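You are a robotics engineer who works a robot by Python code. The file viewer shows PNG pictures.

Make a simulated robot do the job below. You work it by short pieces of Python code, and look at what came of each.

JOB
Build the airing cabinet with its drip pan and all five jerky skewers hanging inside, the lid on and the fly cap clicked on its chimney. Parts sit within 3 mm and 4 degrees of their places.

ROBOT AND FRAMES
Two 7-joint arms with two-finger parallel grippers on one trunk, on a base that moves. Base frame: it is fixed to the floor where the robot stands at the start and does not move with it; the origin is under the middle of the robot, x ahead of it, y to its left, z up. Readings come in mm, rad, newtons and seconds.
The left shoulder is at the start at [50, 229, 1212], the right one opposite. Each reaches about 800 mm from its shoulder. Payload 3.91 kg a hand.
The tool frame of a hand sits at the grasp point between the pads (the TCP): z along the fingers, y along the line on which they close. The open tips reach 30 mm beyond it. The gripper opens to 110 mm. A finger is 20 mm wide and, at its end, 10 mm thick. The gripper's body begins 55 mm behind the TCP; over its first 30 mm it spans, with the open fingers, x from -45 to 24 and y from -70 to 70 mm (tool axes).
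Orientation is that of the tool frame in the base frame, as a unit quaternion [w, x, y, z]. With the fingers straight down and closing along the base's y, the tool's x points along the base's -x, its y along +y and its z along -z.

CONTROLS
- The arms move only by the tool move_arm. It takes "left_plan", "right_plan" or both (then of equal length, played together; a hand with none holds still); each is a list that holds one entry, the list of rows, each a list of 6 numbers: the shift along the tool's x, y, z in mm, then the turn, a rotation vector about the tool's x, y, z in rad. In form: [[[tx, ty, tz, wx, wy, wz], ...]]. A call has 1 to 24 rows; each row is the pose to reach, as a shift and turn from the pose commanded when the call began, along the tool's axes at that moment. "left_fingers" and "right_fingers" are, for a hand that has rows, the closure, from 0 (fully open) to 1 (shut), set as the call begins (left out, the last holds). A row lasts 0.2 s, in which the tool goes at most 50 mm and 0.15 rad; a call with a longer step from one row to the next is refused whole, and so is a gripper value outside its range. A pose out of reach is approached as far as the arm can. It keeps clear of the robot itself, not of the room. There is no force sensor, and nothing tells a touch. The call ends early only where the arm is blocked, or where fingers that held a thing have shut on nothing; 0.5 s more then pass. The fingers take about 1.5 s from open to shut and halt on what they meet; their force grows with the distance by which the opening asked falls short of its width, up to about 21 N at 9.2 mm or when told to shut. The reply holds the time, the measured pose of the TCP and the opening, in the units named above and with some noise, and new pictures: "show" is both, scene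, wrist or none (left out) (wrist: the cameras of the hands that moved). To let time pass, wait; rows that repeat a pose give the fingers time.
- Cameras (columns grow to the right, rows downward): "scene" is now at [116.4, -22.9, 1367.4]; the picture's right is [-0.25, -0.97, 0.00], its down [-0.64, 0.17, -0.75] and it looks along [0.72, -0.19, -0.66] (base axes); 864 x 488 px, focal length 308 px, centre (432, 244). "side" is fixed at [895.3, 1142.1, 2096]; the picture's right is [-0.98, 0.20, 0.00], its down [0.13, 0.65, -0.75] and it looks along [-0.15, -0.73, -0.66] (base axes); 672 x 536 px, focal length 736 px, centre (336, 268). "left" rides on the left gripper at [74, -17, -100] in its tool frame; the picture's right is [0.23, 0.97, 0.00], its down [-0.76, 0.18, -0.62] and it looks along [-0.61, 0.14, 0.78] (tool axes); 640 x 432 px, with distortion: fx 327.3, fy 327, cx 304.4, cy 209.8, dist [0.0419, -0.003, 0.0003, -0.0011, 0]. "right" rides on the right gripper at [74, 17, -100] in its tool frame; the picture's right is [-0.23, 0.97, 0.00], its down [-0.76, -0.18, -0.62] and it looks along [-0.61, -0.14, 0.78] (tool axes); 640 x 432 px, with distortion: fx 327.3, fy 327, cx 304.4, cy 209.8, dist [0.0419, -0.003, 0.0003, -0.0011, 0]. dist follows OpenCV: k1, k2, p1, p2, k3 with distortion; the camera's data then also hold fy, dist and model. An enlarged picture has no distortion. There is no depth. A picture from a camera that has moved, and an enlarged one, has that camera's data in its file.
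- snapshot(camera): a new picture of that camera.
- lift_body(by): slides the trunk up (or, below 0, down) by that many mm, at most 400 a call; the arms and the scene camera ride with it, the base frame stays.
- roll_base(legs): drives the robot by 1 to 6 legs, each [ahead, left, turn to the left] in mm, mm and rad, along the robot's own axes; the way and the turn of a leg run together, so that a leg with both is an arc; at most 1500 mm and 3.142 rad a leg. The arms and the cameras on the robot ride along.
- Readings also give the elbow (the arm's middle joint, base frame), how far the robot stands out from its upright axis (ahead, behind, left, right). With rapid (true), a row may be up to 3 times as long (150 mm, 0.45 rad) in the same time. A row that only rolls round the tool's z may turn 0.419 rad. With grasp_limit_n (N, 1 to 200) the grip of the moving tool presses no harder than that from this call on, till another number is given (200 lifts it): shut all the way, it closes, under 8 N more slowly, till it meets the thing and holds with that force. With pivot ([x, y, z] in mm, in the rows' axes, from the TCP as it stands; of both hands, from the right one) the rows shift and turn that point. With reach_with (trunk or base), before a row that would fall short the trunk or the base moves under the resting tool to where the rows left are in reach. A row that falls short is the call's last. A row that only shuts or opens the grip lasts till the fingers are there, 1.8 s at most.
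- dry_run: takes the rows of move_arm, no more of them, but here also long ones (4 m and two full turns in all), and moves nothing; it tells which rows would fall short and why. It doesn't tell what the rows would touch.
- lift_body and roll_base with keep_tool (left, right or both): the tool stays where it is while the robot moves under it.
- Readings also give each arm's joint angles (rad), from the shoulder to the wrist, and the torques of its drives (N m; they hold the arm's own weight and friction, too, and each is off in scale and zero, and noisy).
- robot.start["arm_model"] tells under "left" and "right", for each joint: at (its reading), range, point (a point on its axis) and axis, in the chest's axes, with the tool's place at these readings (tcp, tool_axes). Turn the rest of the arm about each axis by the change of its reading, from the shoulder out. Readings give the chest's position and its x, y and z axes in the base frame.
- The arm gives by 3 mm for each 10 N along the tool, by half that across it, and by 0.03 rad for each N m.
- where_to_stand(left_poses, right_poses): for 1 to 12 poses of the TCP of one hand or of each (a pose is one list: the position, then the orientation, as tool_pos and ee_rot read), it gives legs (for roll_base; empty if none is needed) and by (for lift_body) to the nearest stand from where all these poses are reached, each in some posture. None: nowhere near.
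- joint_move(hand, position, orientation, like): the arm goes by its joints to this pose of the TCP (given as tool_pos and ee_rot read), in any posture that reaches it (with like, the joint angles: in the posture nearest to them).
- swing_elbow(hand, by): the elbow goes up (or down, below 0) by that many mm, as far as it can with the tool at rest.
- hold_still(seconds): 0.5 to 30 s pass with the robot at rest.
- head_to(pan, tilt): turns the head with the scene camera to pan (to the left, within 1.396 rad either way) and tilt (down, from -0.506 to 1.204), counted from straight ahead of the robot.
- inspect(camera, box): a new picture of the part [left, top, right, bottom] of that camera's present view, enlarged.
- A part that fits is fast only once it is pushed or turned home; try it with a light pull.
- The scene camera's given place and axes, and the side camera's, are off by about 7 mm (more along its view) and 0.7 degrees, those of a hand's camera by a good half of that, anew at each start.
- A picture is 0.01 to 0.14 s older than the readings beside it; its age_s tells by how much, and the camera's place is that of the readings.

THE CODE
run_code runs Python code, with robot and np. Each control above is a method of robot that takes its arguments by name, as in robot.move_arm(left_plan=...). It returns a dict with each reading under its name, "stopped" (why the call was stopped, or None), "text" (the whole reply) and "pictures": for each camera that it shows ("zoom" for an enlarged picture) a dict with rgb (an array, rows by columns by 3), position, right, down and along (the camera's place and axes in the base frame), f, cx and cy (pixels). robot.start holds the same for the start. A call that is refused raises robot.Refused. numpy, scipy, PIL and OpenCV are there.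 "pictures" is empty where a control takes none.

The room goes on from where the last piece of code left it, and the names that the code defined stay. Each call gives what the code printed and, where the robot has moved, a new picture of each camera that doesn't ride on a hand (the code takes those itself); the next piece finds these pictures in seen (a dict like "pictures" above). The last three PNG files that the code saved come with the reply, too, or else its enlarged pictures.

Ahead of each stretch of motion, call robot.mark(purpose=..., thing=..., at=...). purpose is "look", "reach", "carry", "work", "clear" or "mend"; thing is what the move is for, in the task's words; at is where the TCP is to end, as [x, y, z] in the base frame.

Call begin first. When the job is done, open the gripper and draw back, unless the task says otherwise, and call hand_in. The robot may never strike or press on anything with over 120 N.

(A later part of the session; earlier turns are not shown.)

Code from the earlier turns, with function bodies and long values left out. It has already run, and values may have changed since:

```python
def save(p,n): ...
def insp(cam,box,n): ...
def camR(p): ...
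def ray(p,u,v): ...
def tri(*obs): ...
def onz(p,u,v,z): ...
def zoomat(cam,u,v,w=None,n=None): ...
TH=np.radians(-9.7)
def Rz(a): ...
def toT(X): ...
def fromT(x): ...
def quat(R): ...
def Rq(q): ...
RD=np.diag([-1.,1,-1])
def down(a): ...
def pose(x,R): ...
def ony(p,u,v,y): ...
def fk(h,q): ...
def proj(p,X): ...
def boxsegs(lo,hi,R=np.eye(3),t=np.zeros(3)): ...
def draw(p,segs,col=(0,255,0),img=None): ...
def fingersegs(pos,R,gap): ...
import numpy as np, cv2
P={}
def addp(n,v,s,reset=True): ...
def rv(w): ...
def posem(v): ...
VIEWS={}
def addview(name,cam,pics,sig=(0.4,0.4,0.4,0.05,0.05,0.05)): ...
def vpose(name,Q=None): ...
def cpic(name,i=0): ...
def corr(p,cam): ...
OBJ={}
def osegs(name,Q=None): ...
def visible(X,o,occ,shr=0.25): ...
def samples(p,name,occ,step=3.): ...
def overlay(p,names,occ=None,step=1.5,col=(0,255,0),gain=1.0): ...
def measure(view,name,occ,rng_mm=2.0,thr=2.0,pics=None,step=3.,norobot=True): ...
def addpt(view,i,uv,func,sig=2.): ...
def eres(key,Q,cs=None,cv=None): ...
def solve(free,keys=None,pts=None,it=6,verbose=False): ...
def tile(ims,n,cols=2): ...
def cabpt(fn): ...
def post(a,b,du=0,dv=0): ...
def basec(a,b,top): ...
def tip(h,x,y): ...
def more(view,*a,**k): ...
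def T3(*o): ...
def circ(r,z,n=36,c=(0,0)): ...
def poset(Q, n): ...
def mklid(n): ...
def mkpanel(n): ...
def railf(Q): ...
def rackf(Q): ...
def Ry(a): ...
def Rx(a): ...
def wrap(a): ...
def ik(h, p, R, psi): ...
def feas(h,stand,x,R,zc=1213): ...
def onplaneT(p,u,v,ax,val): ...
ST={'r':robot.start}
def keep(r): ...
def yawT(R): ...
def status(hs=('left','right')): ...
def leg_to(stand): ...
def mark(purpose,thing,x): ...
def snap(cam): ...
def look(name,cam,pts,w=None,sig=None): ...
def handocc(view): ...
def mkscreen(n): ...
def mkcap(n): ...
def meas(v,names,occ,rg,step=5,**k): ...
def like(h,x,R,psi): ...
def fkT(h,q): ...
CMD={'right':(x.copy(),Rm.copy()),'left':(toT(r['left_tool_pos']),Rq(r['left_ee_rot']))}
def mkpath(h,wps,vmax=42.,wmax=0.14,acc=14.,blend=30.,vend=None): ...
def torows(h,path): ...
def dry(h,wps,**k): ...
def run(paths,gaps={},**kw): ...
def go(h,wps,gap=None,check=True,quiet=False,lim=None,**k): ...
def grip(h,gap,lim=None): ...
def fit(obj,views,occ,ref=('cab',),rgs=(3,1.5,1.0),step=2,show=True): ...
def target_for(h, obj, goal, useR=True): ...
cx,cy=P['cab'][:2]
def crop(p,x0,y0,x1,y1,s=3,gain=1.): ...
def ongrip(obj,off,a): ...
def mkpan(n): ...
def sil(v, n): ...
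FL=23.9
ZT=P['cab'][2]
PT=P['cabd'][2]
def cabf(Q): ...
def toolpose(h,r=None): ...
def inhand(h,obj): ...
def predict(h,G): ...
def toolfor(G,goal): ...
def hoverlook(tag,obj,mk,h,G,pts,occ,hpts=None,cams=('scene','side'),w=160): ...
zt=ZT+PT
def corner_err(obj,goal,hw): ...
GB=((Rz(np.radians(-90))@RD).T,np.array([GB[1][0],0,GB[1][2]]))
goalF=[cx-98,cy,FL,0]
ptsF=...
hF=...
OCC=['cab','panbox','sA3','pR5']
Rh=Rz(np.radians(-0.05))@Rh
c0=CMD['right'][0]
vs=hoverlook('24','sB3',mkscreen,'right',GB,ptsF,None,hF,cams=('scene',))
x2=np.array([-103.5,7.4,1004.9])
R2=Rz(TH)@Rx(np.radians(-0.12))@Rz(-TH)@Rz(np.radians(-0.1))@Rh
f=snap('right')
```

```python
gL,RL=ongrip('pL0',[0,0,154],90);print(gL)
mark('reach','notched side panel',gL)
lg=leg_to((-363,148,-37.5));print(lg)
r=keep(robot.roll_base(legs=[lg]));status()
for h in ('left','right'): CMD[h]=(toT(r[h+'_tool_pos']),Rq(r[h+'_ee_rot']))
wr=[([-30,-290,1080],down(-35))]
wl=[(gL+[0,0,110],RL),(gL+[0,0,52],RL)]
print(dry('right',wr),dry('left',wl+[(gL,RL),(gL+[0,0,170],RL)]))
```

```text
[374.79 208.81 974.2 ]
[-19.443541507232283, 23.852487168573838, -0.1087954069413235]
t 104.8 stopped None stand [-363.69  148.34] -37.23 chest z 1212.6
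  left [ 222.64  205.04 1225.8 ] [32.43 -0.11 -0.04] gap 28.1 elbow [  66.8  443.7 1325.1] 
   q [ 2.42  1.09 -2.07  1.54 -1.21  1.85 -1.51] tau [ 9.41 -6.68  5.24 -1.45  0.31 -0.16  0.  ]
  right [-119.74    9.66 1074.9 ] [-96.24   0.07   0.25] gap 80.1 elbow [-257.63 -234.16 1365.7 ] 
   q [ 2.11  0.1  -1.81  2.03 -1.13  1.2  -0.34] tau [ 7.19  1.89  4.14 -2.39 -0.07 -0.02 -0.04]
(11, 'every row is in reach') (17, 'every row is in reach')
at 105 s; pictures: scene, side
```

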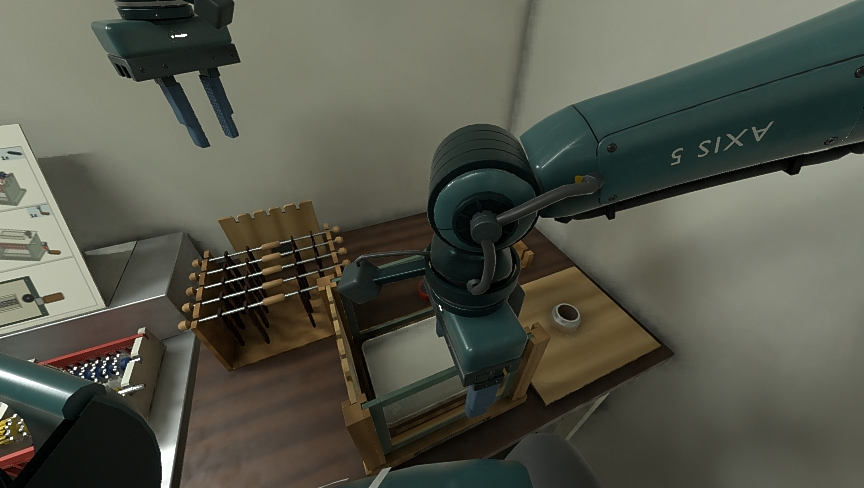

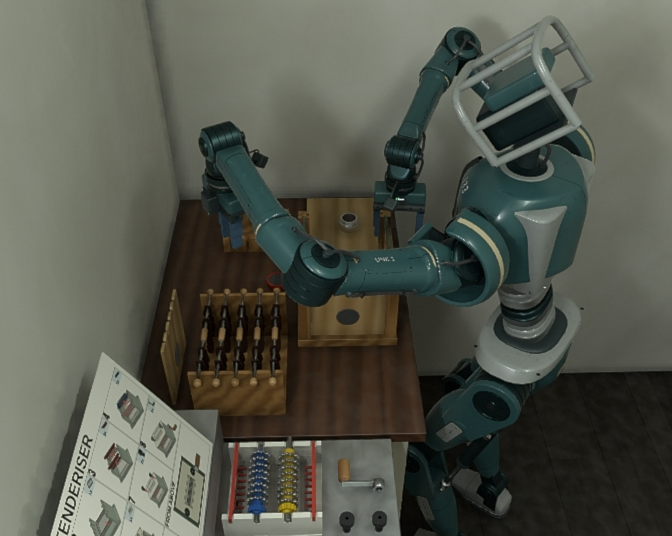

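```python
pl=mkpath('left',[(gL+[0,0,100],RL),(gL,RL)],blend=40,vmax=42,acc=(12,6));pr=mkpath('right',wr,vmax=32,wmax=.11,acc=8)
run({'right':pr,'left':pl});status()
f=look('L26','left',[gL+[0,-20,10],gL+[0,-20,-95],gL+[-70,60,-30],gL+[-120,0,-30]],w=160,sig=(.8,.8,.8,.07,.07,.07))
look('D26','side',[gL+[0,0,-20],gL+[0,40,-120]]);look('S26','scene',[gL+[0,0,-30],[cx-98,cy+112,zt-15],[cx-98,cy-112,zt-40],[cx+98,cy-100,zt-40]])
addp('pL1',np.r_[P['pL0'],0,0],[1,1,.3,1,.1,.3]);mkpanel('pL1')
OCC=['cab','panbox','sA3','pR5','sB4']
fit('pL1',['L26','D26','S26'],OCC+['pL1','rack'],rgs=(1.5,1))
tile([overlay(cpic('L26',0),['pL1']),overlay(cpic('S26',1),['sB4','cab']),overlay(cpic('D26',0),['pL1']),f['rgb']],'a.png')
```

```text
t 108.3 stopped None stand [-363.63  148.56] -37.23 chest z 1212.6
  left [375.14 208.49 975.2 ] [90.04 -0.    0.  ] gap 28.1 elbow [ 122.9   349.91 1233.6 ] 
   q [ 1.73  0.87 -2.13  0.87 -1.2   1.31 -0.99] tau [13.42 -1.64  3.88 -1.42  0.23 -0.23  0.05]
  right [ -29.33 -288.97 1080.3 ] [-34.86  -0.06   0.25] gap 80.1 elbow [-326.62 -331.47 1291.2 ] 
   q [ 1.87  0.49 -1.85  1.4  -1.29  1.49 -2.33] tau [10.83  0.37  4.66 -1.39 -0.1   0.01  0.03]
pL1 [374.81 208.7   -0.14  -0.08   0.02   0.04] +- [0.08 0.17 0.18 0.05 0.06 0.04]
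v_L26 [-0.44  0.15  0.32  0.   -0.03  0.  ] +- [0.26 0.76 0.75 0.07 0.05 0.06]
v_S26 [ 0.38  0.43  0.21 -0.01  0.01 -0.02] +- [0.17 0.18 0.18 0.02 0.02 0.02]
('L26', 'pL1') 105 med mm 0.09; ('D26', 'pL1') 370 med mm 0.05; ('S26', 'pL1') 267 med mm 0.10; ('S26', 'cab') 979 med mm 0.09;
at 108 s; pictures: scene, side, a.png
```

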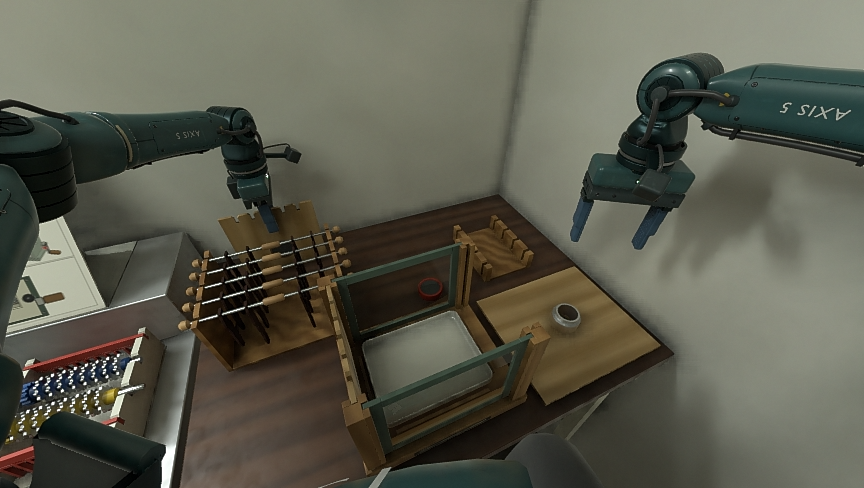

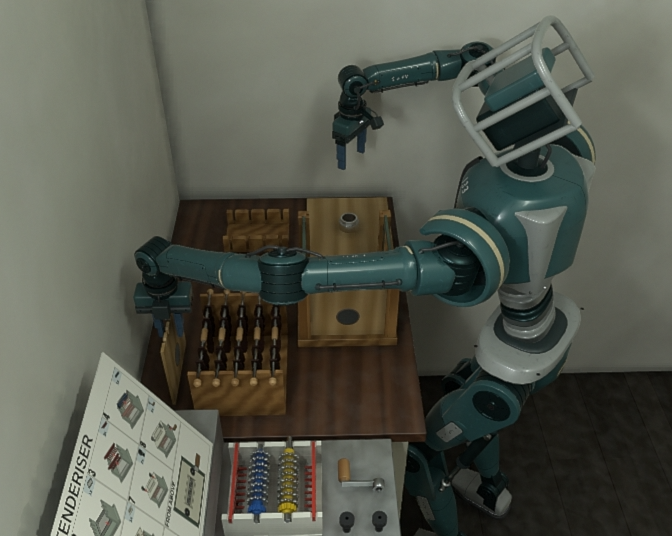

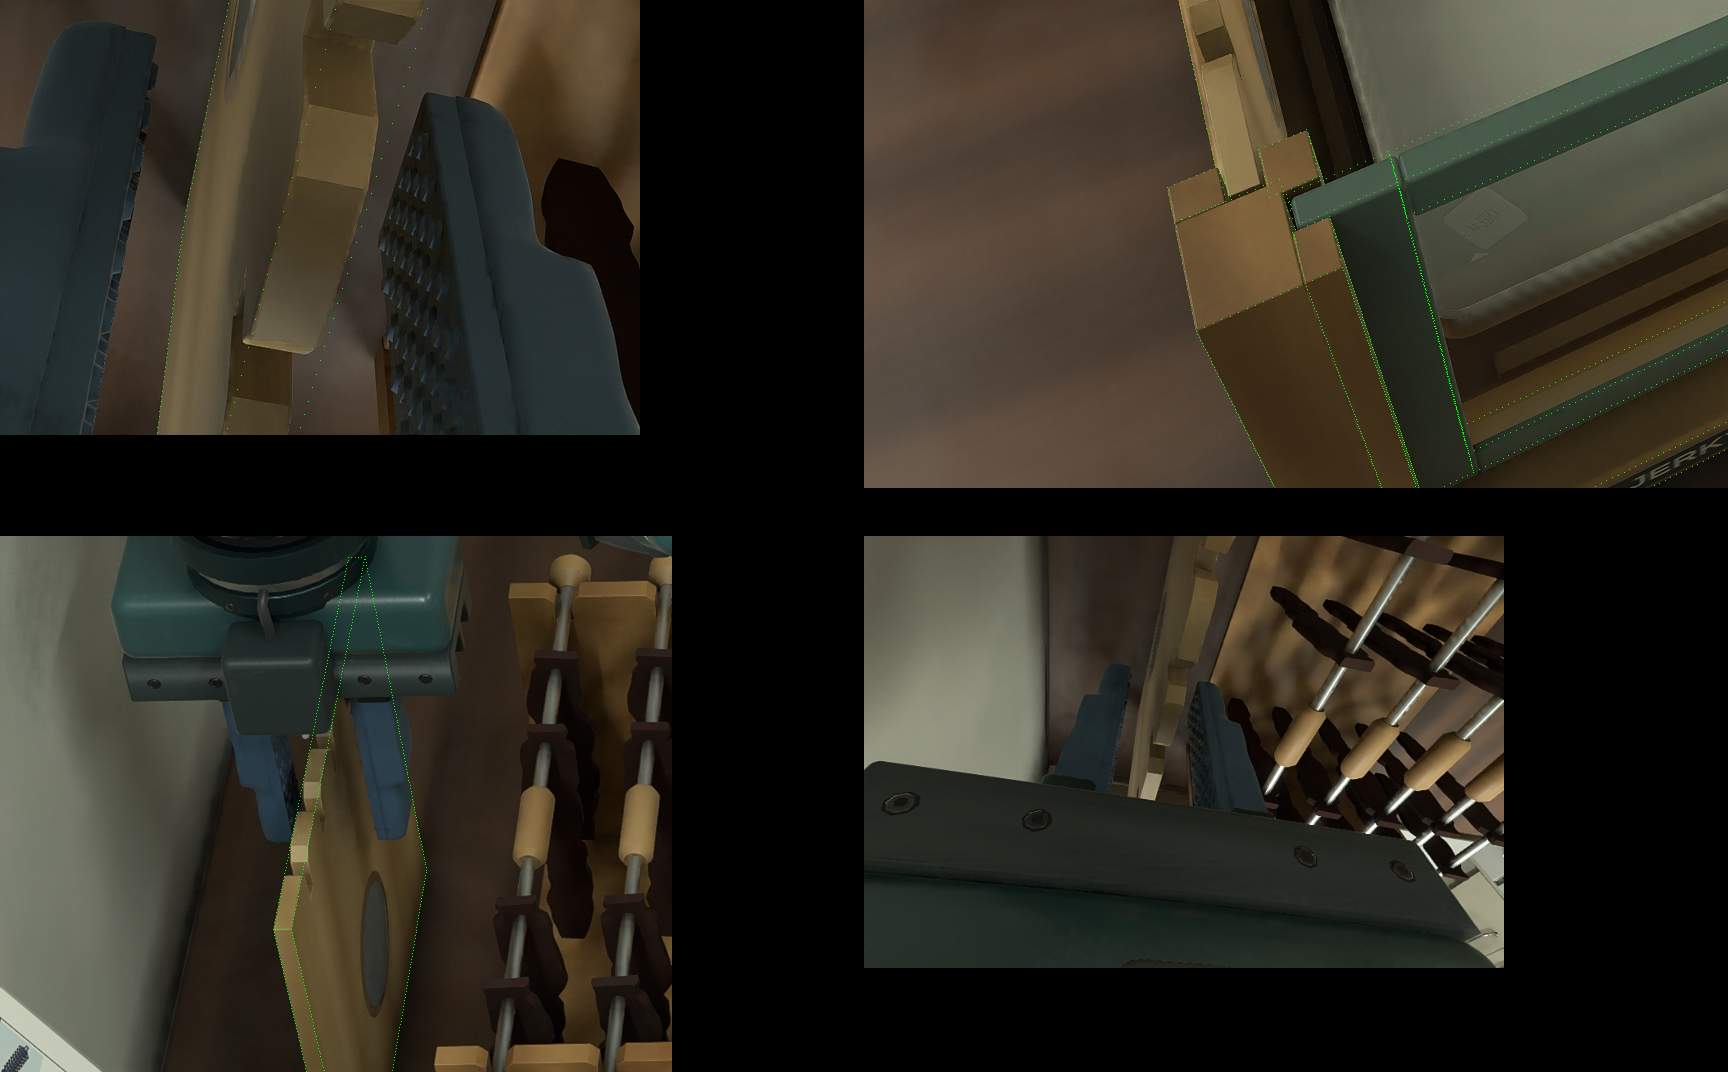

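```python
grip('left',0)
GL=inhand('left','pL1');print(GL)
GL=((Rz(np.radians(90))@RD).T,np.array([GL[1][0],0,GL[1][2]]))
goalR=[cx,cy-118,FL,90]
xh,Rh=toolfor(GL,[cx,cy-118,PT+5.5,90]);print(xh,yawT(Rh))
mark('carry','notched side panel',toolfor(GL,goalR)[0])
w=[(gL+[-5,0,185],RL),([200,65,xh[2]+22],down(130)),(xh+[0,0,22],Rh),(xh,Rh)]
go('left',w,blend=[25,60,12],vmax=42,acc=(8,5))
ptsR=[[cx+92,cy-118,zt+5],[cx-92,cy-118,zt+5],[cx+70,cy-118,zt+150],[cx-80,cy-118,zt+150],[cx-98,cy+112,zt]]
hR=[[cx+20,cy-118,zt+7],[cx+25,cy-118,zt+176],[cx-98,cy-112,zt-100],[cx-98,cy+112,zt-20],[cx-98,cy+112,zt-140],[cx,cy-135,ZT+20]]
vs=hoverlook('27','pL2',mkpanel,'left',GL,ptsR,None,hR)
look('R27','right',[[cx+92,cy-118,zt+5],[cx+20,cy-118,zt+10],[cx+92,cy-118,zt-100]],w=160,sig=(.8,.8,.8,.07,.07,.07))
tile([overlay(cpic('S27',0),['pL2','cab']),overlay(cpic('S27',1),['pL2','cab']),overlay(corr(snap('right'),'right'),['pL2','cab']),overlay(corr(VIEWS['L27']['full'],'left'),['pL2','cab'])],'a.png')
```

```text
t 109.0 stopped None stand [-363.63  148.56] -37.23 chest z 1212.6
  left [375.1  208.68 975.1 ] [90.04 -0.    0.  ] gap 5.8 elbow [ 122.9   349.91 1233.6 ] 
   q [ 1.73  0.87 -2.13  0.87 -1.2   1.31 -0.99] tau [13.41 -2.43  3.81 -1.79  0.34 -0.16  0.01]
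(array([[ 0., -1.,  0.],
       [-1., -0., -0.],
       [ 0., -0., -1.]]), array([ -0.02,   0.29, 155.04]))
[  -5.29 -112.62 1173.43] [180.  -0.   0.]
rows 24 cmd [  -5.29 -112.62 1173.43] [180.  -0.   0.]
t 114.2 stopped None stand [-363.63  148.56] -37.23 chest z 1212.7
  left [  -3.19 -114.27 1173.2 ] [-179.94    0.01   -0.11] gap 5.7 elbow [  19.88  180.43 1412.6 ] 
   q [ 2.3   0.16 -2.06  1.48 -0.81  1.37  1.71] tau [12.5   2.25  4.12 -3.73  0.26 -0.15  0.01]
pred [  -2.9  -114.25  197.96   90.06   -0.11   -0.01]
at 114 s; pictures: scene, side, a.png
```

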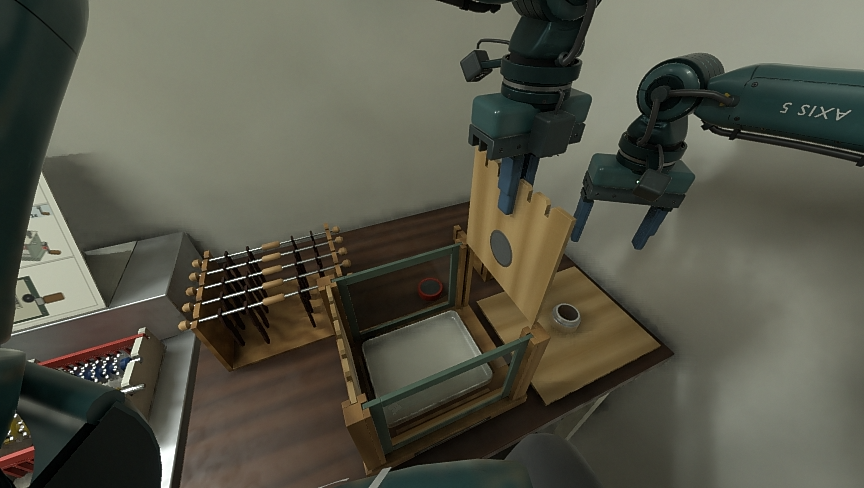

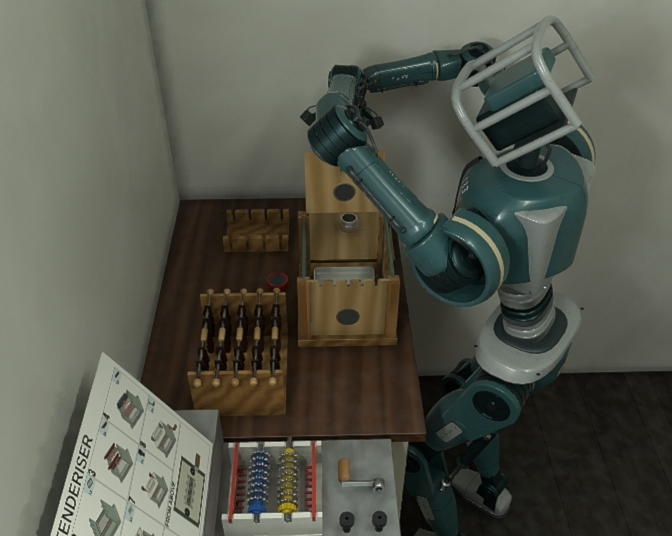

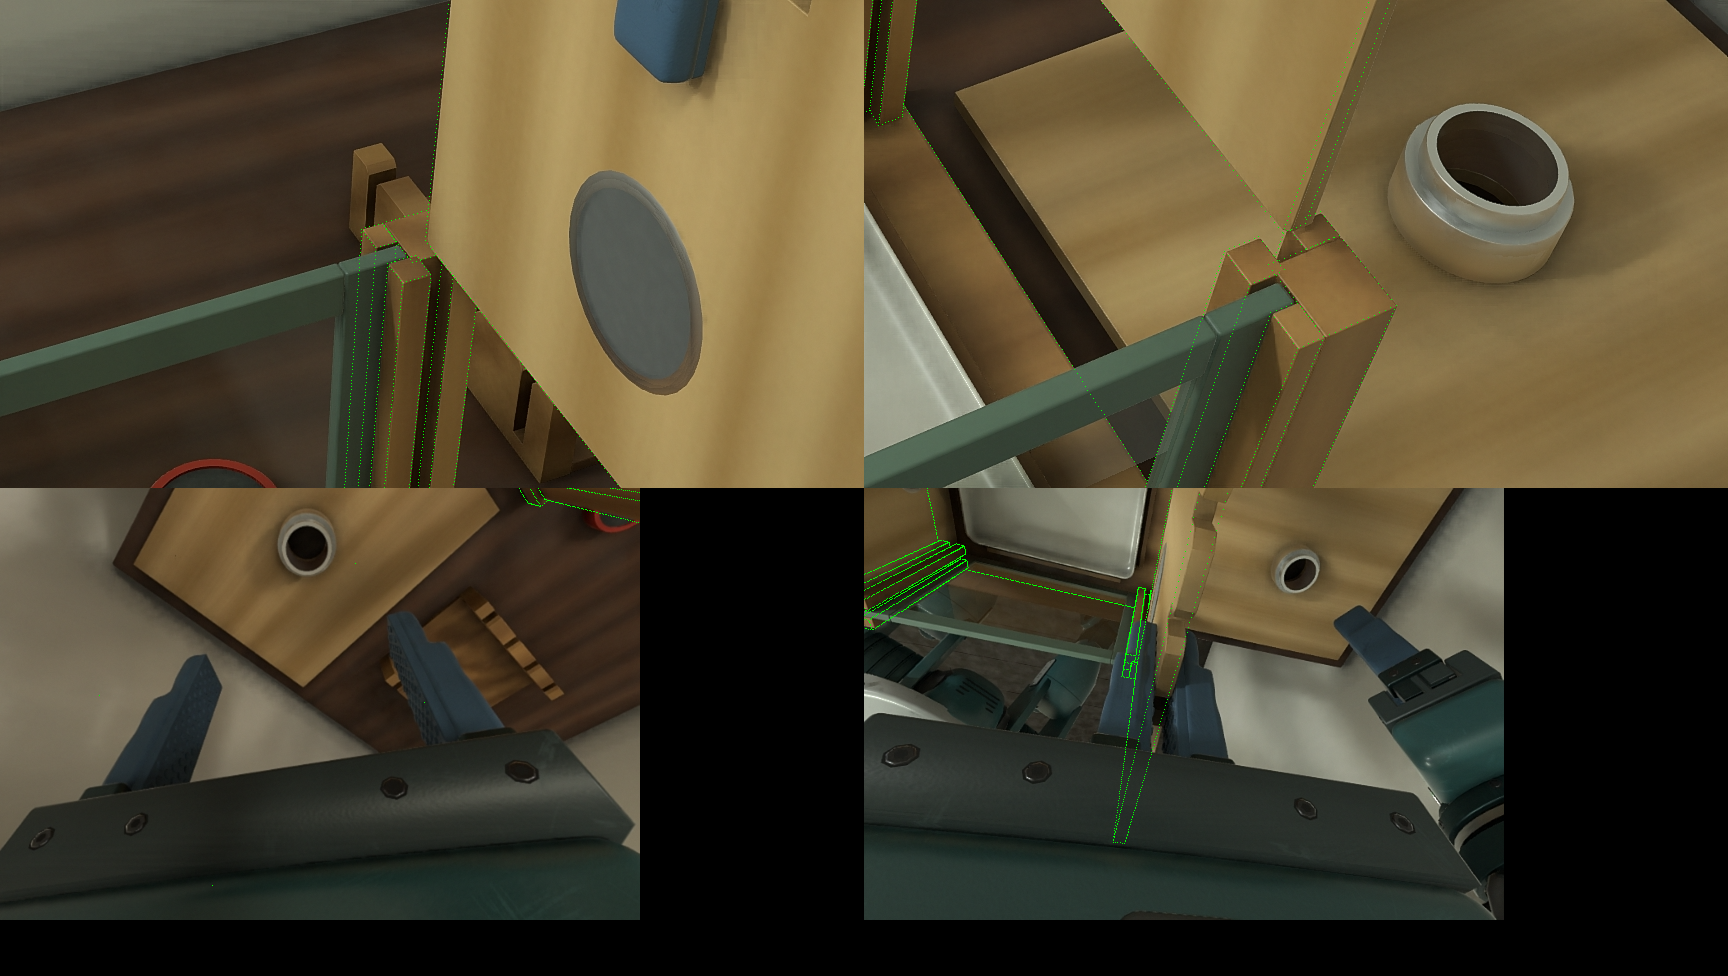

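```python
addp('v_L27',np.zeros(6),[1.2,1.2,1.2,.15,.15,.15])
fit('pL2',vs,OCC+['pL2'],ref=('cab','lid0'),rgs=(2.5,2,1.2,0.8))
print(corner_err('pL2',[cx,cy-118,PT,90],91.2))
tile([overlay(cpic('S27',0),['pL2','cab']),overlay(cpic('S27',1),['pL2','cab']),overlay(cpic('D27',0),['pL2','cab']),overlay(cpic('L27',0),['pL2','cab'],gain=1.4)],'a.png')
```

```text
pL2 [  -4.16 -113.97  198.65   90.18    0.04   -0.19] +- [0.1  0.1  0.13 0.05 0.05 0.04]
v_S27 [ 0.15  0.13  0.12  0.03 -0.03 -0.03] +- [0.17 0.14 0.16 0.02 0.02 0.02]
v_L27 [-0.49  1.22  1.53  0.03  0.05  0.05] +- [0.36 0.25 0.32 0.04 0.05 0.03]
('S27', 'pL2') 277 med mm 0.08; ('S27', 'cab') 743 med mm 0.10; ('S27', 'lid0') 184 med mm 0.09; ('D27', 'pL2') 329 med mm 0.08; ('D27', 'cab') 1105 med mm 0.16; ('D27', 'lid0') 262 med mm 0.04; ('L27', 'pL2') 118 med mm 0.09; ('L27', 'cab') 664 med mm 0.09; ('L27', 'lid0') 24 med mm 0.02; 
[array([ 1.15, -1.64,  6.04]), array([ 1.14, -1.06,  5.9 ])]
at 114 s; pictures: a.png
```

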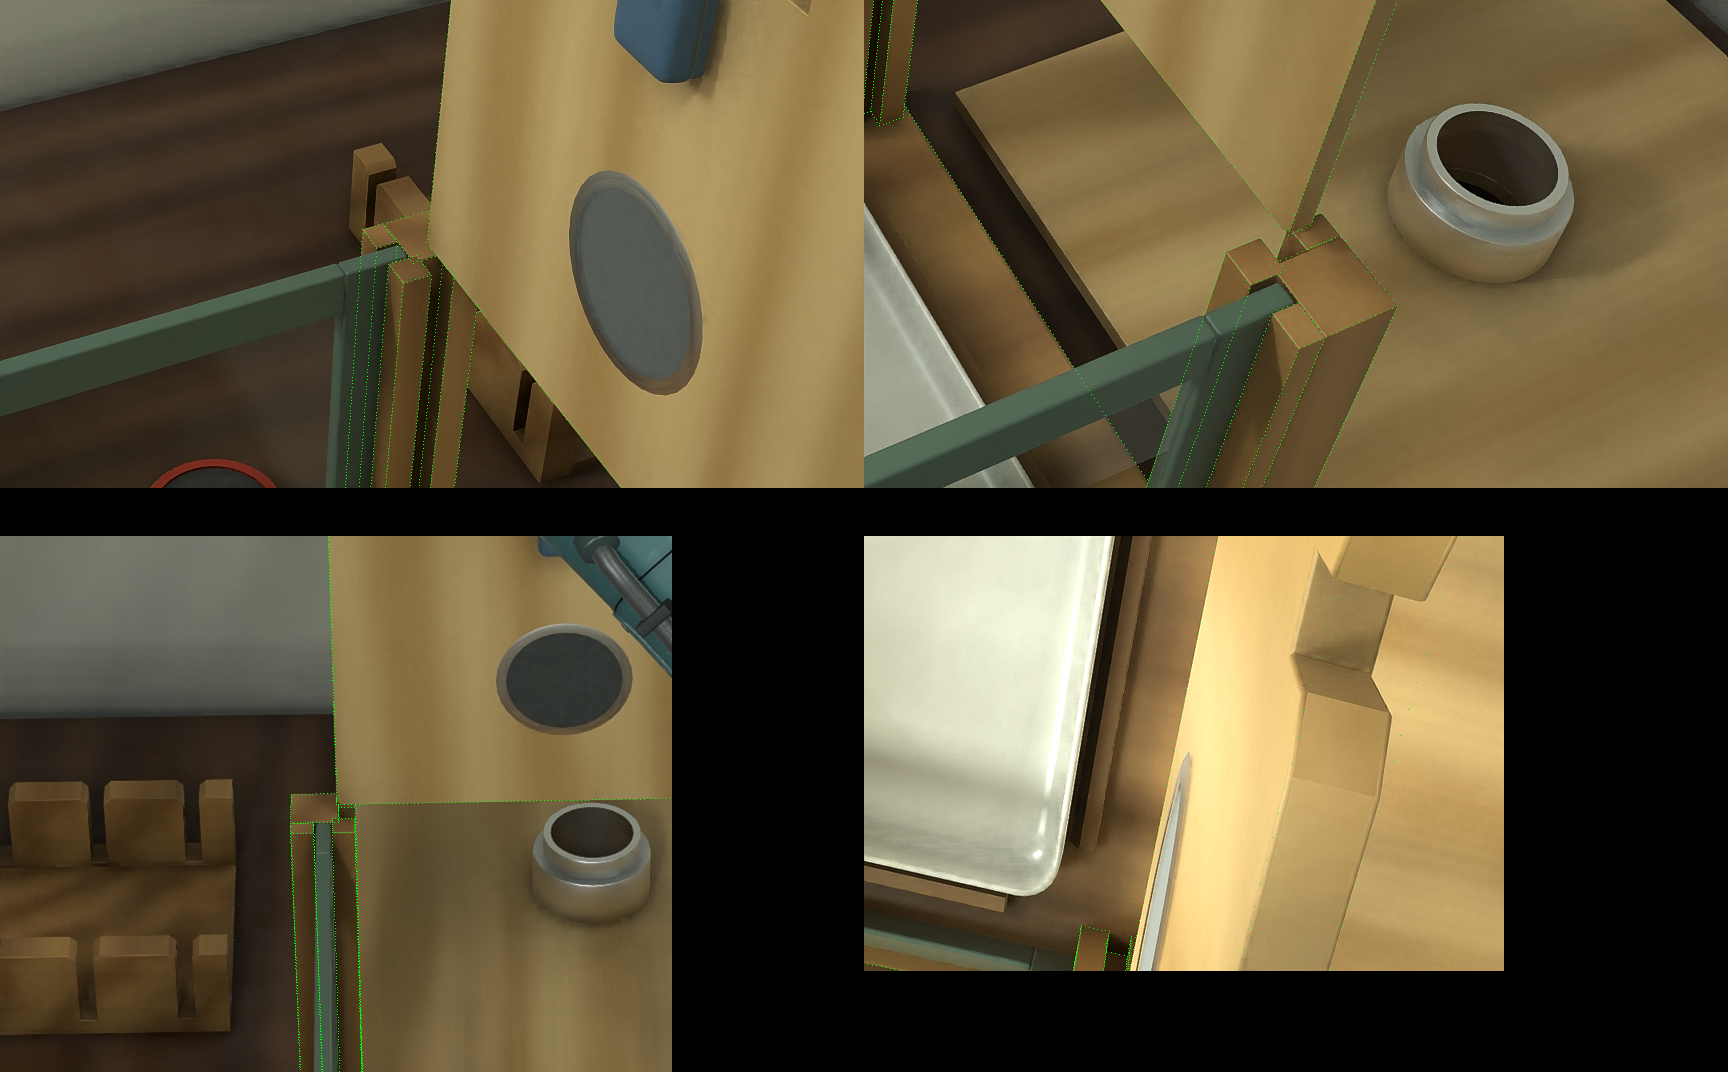

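```python
x1=CMD['left'][0]+[-0.5,0.7,-3.6];Rh=Rz(np.radians(-0.1))@Rh
go('left',[(x1,Rh)],vmax=2.5,acc=1.5)
vs=hoverlook('28','pL3',mkpanel,'left',GL,ptsR,None,hR);addp('v_L28',np.zeros(6),[1.2,1.2,1.2,.15,.15,.15])
P['pL3']=P['pL2']+[-1,1.1,-3.6,0,0,0]
fit('pL3',vs,OCC+['pL3'],ref=('cab','lid0'),rgs=(2.5,2,1.2,0.8))
print(corner_err('pL3',[cx,cy-118,PT,90],91.2))
tile([overlay(cpic('S28',0),['pL3','cab']),overlay(cpic('S28',1),['pL3','cab'])],'a.png')
```

```text
rows 4 cmd [  -5.79 -111.92 1169.83] [179.9  -0.    0. ]
t 115.2 stopped None stand [-363.63  148.56] -37.23 chest z 1212.7
  left [  -5.43 -114.25 1170.4 ] [-179.94    0.01   -0.11] gap 5.7 elbow [  21.42  178.56 1410.7 ] 
   q [ 2.29  0.16 -2.07  1.49 -0.81  1.36  1.72] tau [12.29  2.03  4.01 -3.69  0.25 -0.16  0.03]
pred [  -5.14 -114.22  195.16   90.06   -0.11   -0.01]
pL3 [  -5.09 -113.44  195.43   90.14    0.08   -0.26] +- [0.1  0.12 0.13 0.05 0.05 0.05]
v_S28 [ 0.2   0.16  0.13  0.02 -0.02 -0.02] +- [0.17 0.14 0.16 0.02 0.03 0.02]
v_L28 [0.01 1.86 0.82 0.   0.05 0.01] +- [0.36 0.29 0.34 0.04 0.05 0.03]
('S28', 'pL3') 282 med mm 0.05; ('S28', 'cab') 737 med mm 0.11; ('S28', 'lid0') 182 med mm 0.09; ('D28', 'pL3') 324 med mm 0.08; ('D28', 'cab') 1116 med mm 0.16; ('D28', 'lid0') 250 med mm 0.04; ('L28', 'pL3') 121 med mm 0.36; ('L28', 'cab') 595 med mm 0.07; ('L28', 'lid0') 28 med mm 0.02; 
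[array([ 0.21, -1.05,  2.87]), array([ 0.21, -0.6 ,  2.62])]
at 115 s; pictures: scene, side, a.png
```

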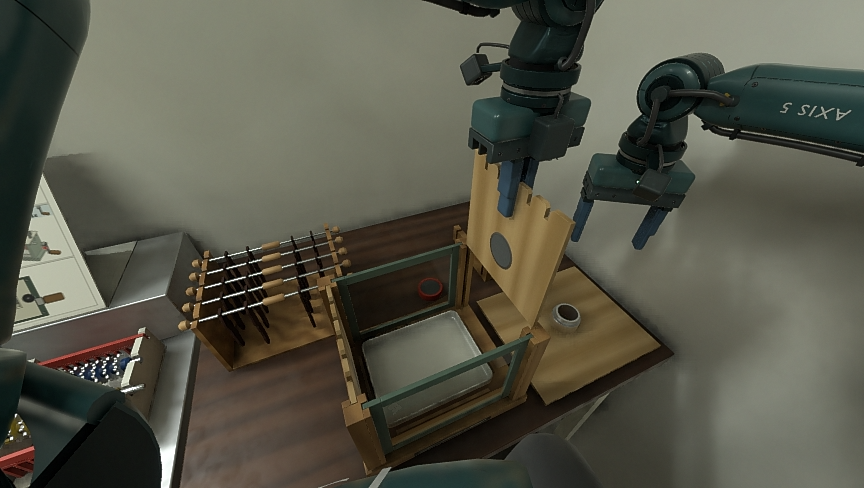

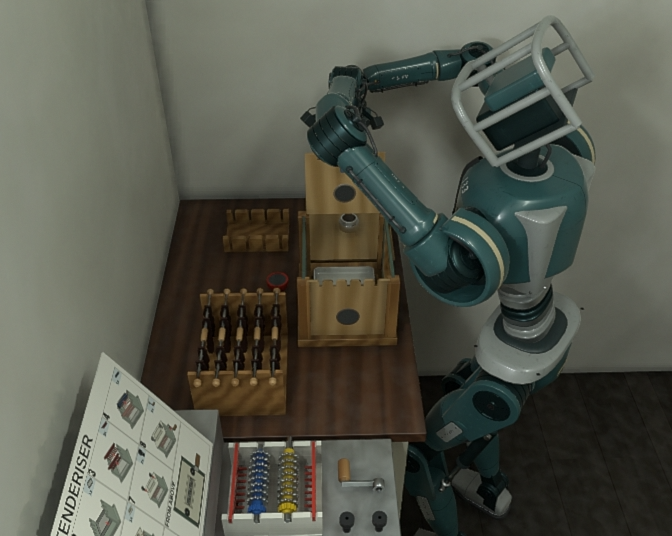

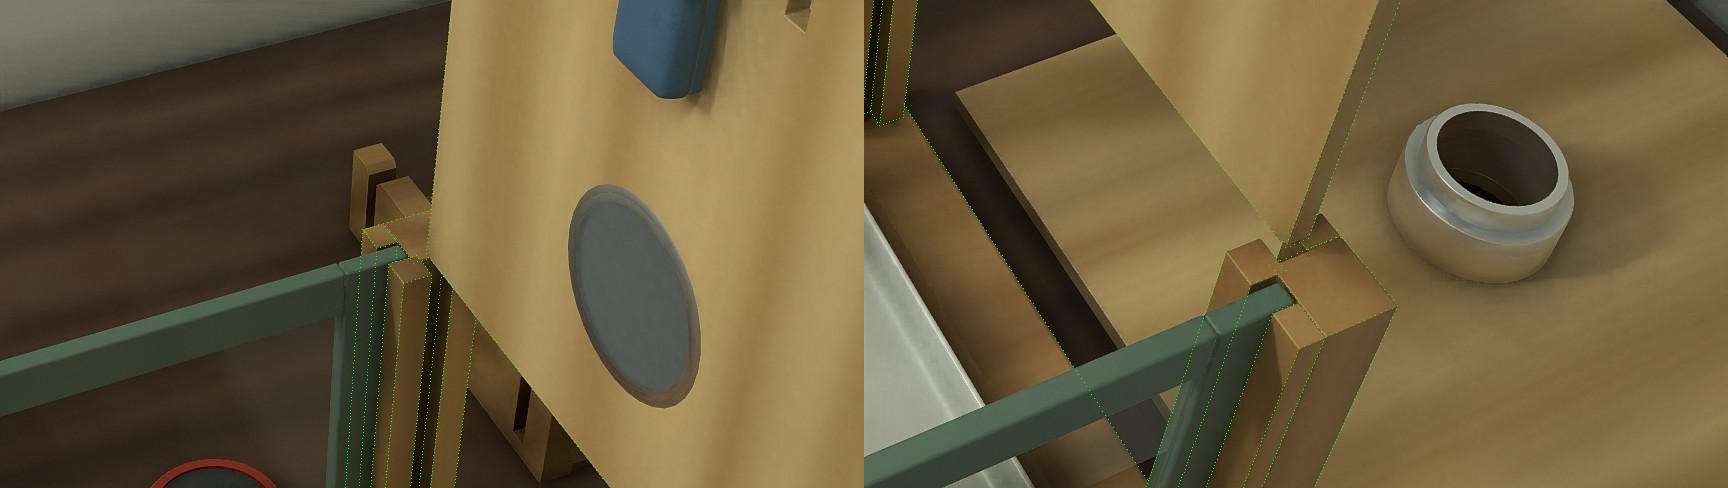

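```python
x1=CMD['left'][0]+[0,0.5,-1.9];Rh=Rz(np.radians(-0.05))@Rh
go('left',[(x1,Rh)],vmax=2.5,acc=1.5)
vs=hoverlook('29','pL4',mkpanel,'left',GL,ptsR,None,hR);addp('v_L29',np.zeros(6),[1.2,1.2,1.2,.15,.15,.15]);P['v_L29']=P['v_L28'].copy()
P['pL4']=P['pL3']+[0,0.6,-1.9,0,0,0]
fit('pL4',vs,OCC+['pL4'],ref=('cab','lid0'),rgs=(2.5,2,1.2,0.8))
e=corner_err('pL4',[cx,cy-118,PT,90],91.2);print(e)
if max(abs(e[0][1]),abs(e[1][1]))<0.6:
    go('left',[(CMD['left'][0]+[0,0,-9],Rh)],vmax=4,acc=1.5)
    vs=hoverlook('30','pL5',mkpanel,'left',GL,ptsR,None,hR);addp('v_L30',np.zeros(6),[1.2,1.2,1.2,.15,.15,.15]);P['v_L30']=P['v_L29'].copy()
    fit('pL5',vs,OCC+['pL5'],ref=('cab','lid0'),rgs=(2.5,2,1.2,0.8))
    print(corner_err('pL5',[cx,cy-118,PT,90],91.2))
    tile([overlay(cpic('S30',0),['pL5','cab']),overlay(cpic('S30',1),['pL5','cab'])],'a.png')
```

```text
rows 3 cmd [  -5.79 -111.42 1167.93] [179.85  -0.     0.  ]
t 116.0 stopped None stand [-363.63  148.56] -37.23 chest z 1212.7
  left [  -5.33 -113.01 1168.7 ] [-179.94    0.01   -0.11] gap 5.7 elbow [  23.09  180.67 1408.7 ] 
   q [ 2.29  0.16 -2.07  1.5  -0.81  1.35  1.72] tau [12.66  2.36  4.07 -3.64  0.25 -0.2   0.02]
pred [  -5.04 -112.99  193.46   90.06   -0.11   -0.01]
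pL4 [  -4.93 -112.98  193.06   90.12    0.07   -0.24] +- [0.1  0.11 0.13 0.05 0.05 0.05]
v_S29 [ 0.11  0.07  0.13  0.03 -0.03 -0.03] +- [0.17 0.14 0.16 0.02 0.03 0.02]
v_L29 [-1.16  2.83  1.72  0.05  0.07  0.04] +- [0.37 0.26 0.36 0.04 0.05 0.03]
('S29', 'pL4') 282 med mm 0.08; ('S29', 'cab') 731 med mm 0.11; ('S29', 'lid0') 183 med mm 0.10; ('D29', 'pL4') 325 med mm 0.08; ('D29', 'cab') 1100 med mm 0.16; ('D29', 'lid0') 231 med mm 0.04; ('L29', 'pL4') 115 med mm 0.22; ('L29', 'cab') 536 med mm 0.06; ('L29', 'lid0') 27 med mm 0.02; 
[array([ 0.37, -0.55,  0.49]), array([ 0.37, -0.17,  0.28])]
rows 5 cmd [  -5.79 -111.42 1158.93] [179.85  -0.     0.  ]
t 117.3 stopped None stand [-363.63  148.56] -37.23 chest z 1212.7
  left [  -5.02 -113.67 1159.5 ] [-179.94    0.01   -0.11] gap 5.7 elbow [  23.48  181.35 1405.8 ] 
   q [ 2.29  0.16 -2.08  1.51 -0.82  1.33  1.73] tau [12.32  2.02  3.98 -3.37  0.2  -0.21  0.03]
pred [  -4.73 -113.64  184.26   90.06   -0.11   -0.01]
pL5 [  -5.39 -112.3   184.18   90.2     0.08   -0.26] +- [0.11 0.11 0.13 0.05 0.05 0.05]
v_S30 [ 0.18  0.15  0.03  0.02 -0.02 -0.02] +- [0.17 0.14 0.17 0.02 0.03 0.02]
v_L30 [-1.18  2.99 -1.28  0.01  0.07  0.05] +- [0.54 0.29 0.69 0.05 0.08 0.05]
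('S30', 'pL5') 268 med mm 0.06; ('S30', 'cab') 717 med mm 0.10; ('S30', 'lid0') 179 med mm 0.08; ('D30', 'pL5') 318 med mm 0.08; ('D30', 'cab') 1094 med mm 0.16; ('D30', 'lid0') 192 med mm 0.05; ('L30', 'pL5') 108 med mm 0.10; ('L30', 'cab') 270 med mm 0.12; ('L30', 'lid0') 21 med mm 0.12; 
[array([-0.08,  0.01, -8.38]), array([-0.09,  0.64, -8.62])]
at 117 s; pictures: scene, side, a.png
```

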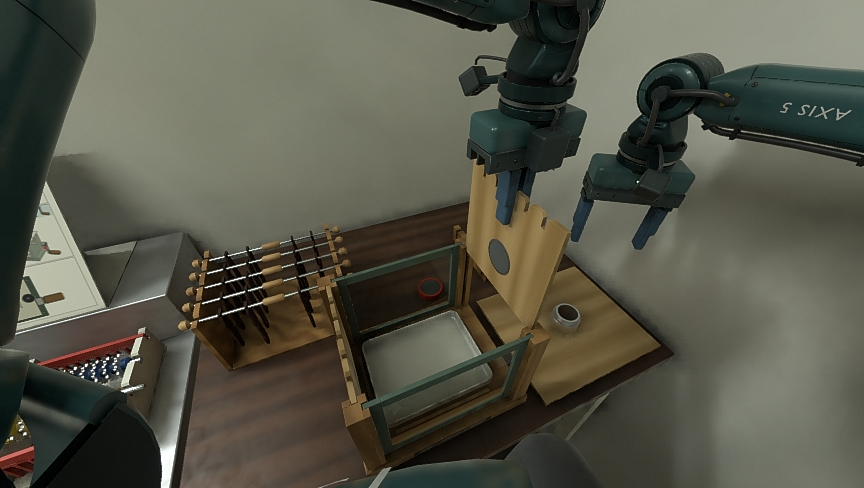

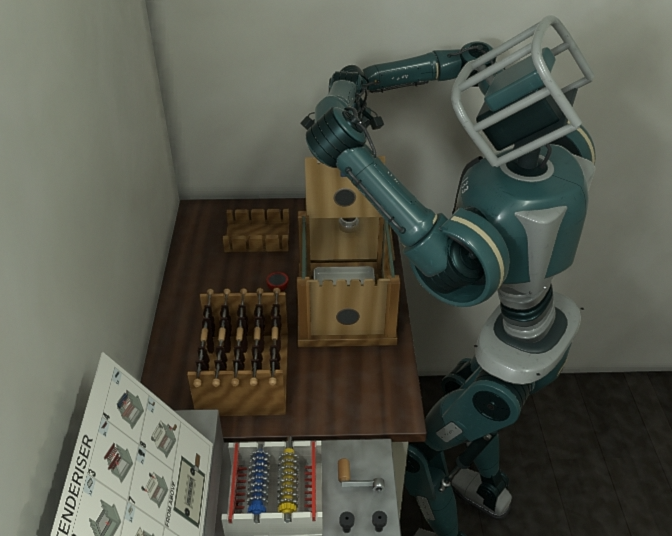

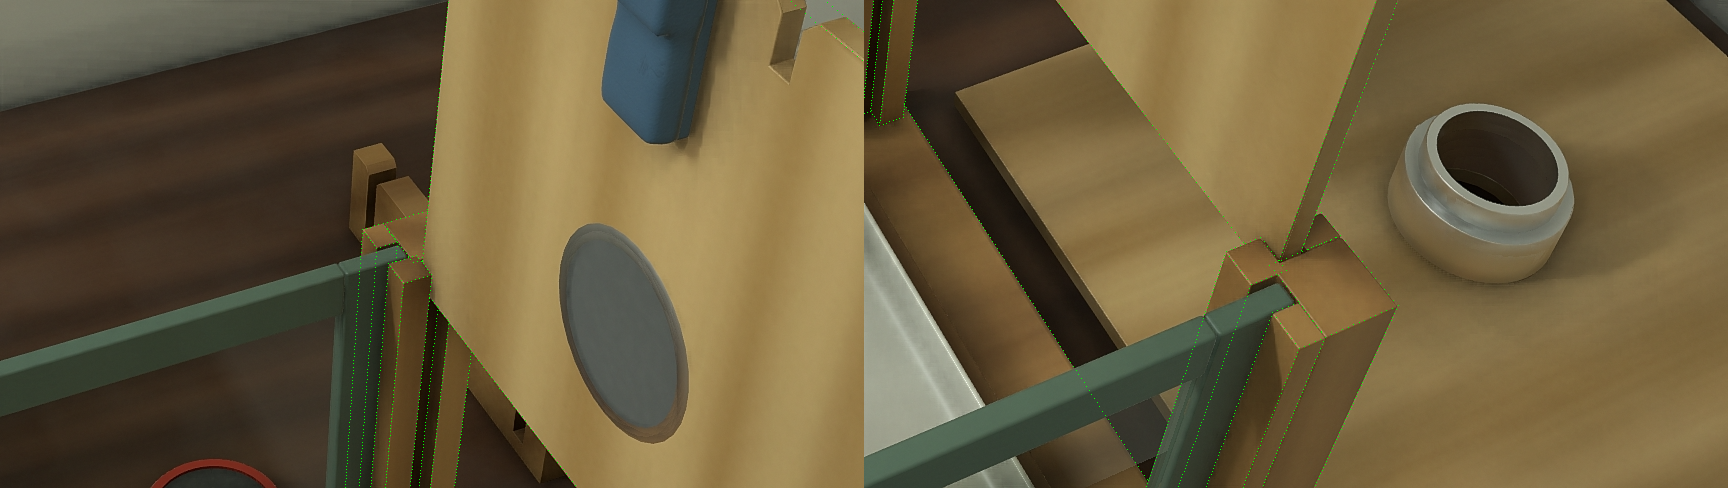

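```python
x2=np.array([-5.6,-111.9,998.3]);R2=Rh
go('left',[(x2+[0,0,125],R2),(x2,R2)],vmax=20,acc=(5,3))
addp('pL6',goalR+[0,0],[1,1,3,.5,.5,.5]);mkpanel('pL6')
look('S31','scene',[[cx+92,cy-118,zt-25],[cx-92,cy-118,zt-25],[229,150,947],[229,290,947]]);look('D31','side',[[cx+40,cy-118,zt-50],[229,150,947],[229,290,947]])
fit('pL6',['S31','D31'],OCC+['pL6'],rgs=(1.5,0.8))
addp('skd',[2.5,6.3,14,124,8.3,129,133],[.3,.5,0,2,1,0,0])
def mkskew(n):
    def f(Q):
        R,t=poset(Q,n);rr,rh,hl,k0,kr,k1,k2=Q['skd'];S=[[[0,-k0,0],[0,k0,0]]]
        for y,r_ in ((-18,rh),(18,rh),(-k0,4),(k0,4),(-131,kr),(131,kr),(-138,4),(138,4)):
            S+=[[[a[0],y,a[1]],[b[0],y,b[1]]] for a,b in circ(r_,0,12)]
        return R,t,[],S
    OBJ[n]=f
for k in range(5):
    addp('k%d'%k,[P['rack'][0]+37.5*(k-2),P['rack'][1],128.5,0,0,0],[2,2,2,1,1,0]);mkskew('k%d'%k)
SK=['k%d'%k for k in range(5)];print(P['rack'])
tile([overlay(cpic('S31',0),['pL6','cab']),overlay(cpic('S31',1),['pL6','cab']),overlay(cpic('S31',2),SK),overlay(cpic('S31',3),SK)],'a.png')
tile([overlay(cpic('D31',1),SK,gain=1.6),overlay(cpic('D31',2),SK,gain=1.6),overlay(cpic('R1',2),SK),overlay(cpic('L26',3),SK,step=.5)],'b.png')
```

```text
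rows 14 cmd [  -5.6 -111.9  998.3] [179.85  -0.     0.  ]
t 120.4 stopped None stand [-363.63  148.56] -37.23 chest z 1210.3
  left [  -4.25 -112.83  999.1 ] [179.94   0.01  -0.11] gap 5.7 elbow [  44.3   137.33 1343.5 ] 
   q [ 2.05  0.09 -2.26  1.61 -1.01  0.99  1.83] tau [13.7   1.06  3.69 -2.53  0.21 -0.25  0.06]
pL6 [  -5.14 -112.89   24.19   90.06    0.18   -0.15] +- [0.66 0.27 0.44 0.17 0.19 0.1 ]
v_S31 [ 0.21  0.02  0.04  0.01 -0.01  0.02] +- [0.23 0.26 0.21 0.03 0.03 0.03]
('S31', 'pL6') 90 med mm 0.03; ('S31', 'cab') 460 med mm 0.11; ('D31', 'pL6') 54 med mm 0.11; ('D31', 'cab') 546 med mm 0.21; 
[229.53 215.46   0.     0.02]
at 120 s; pictures: scene, side, a.png, b.png
```

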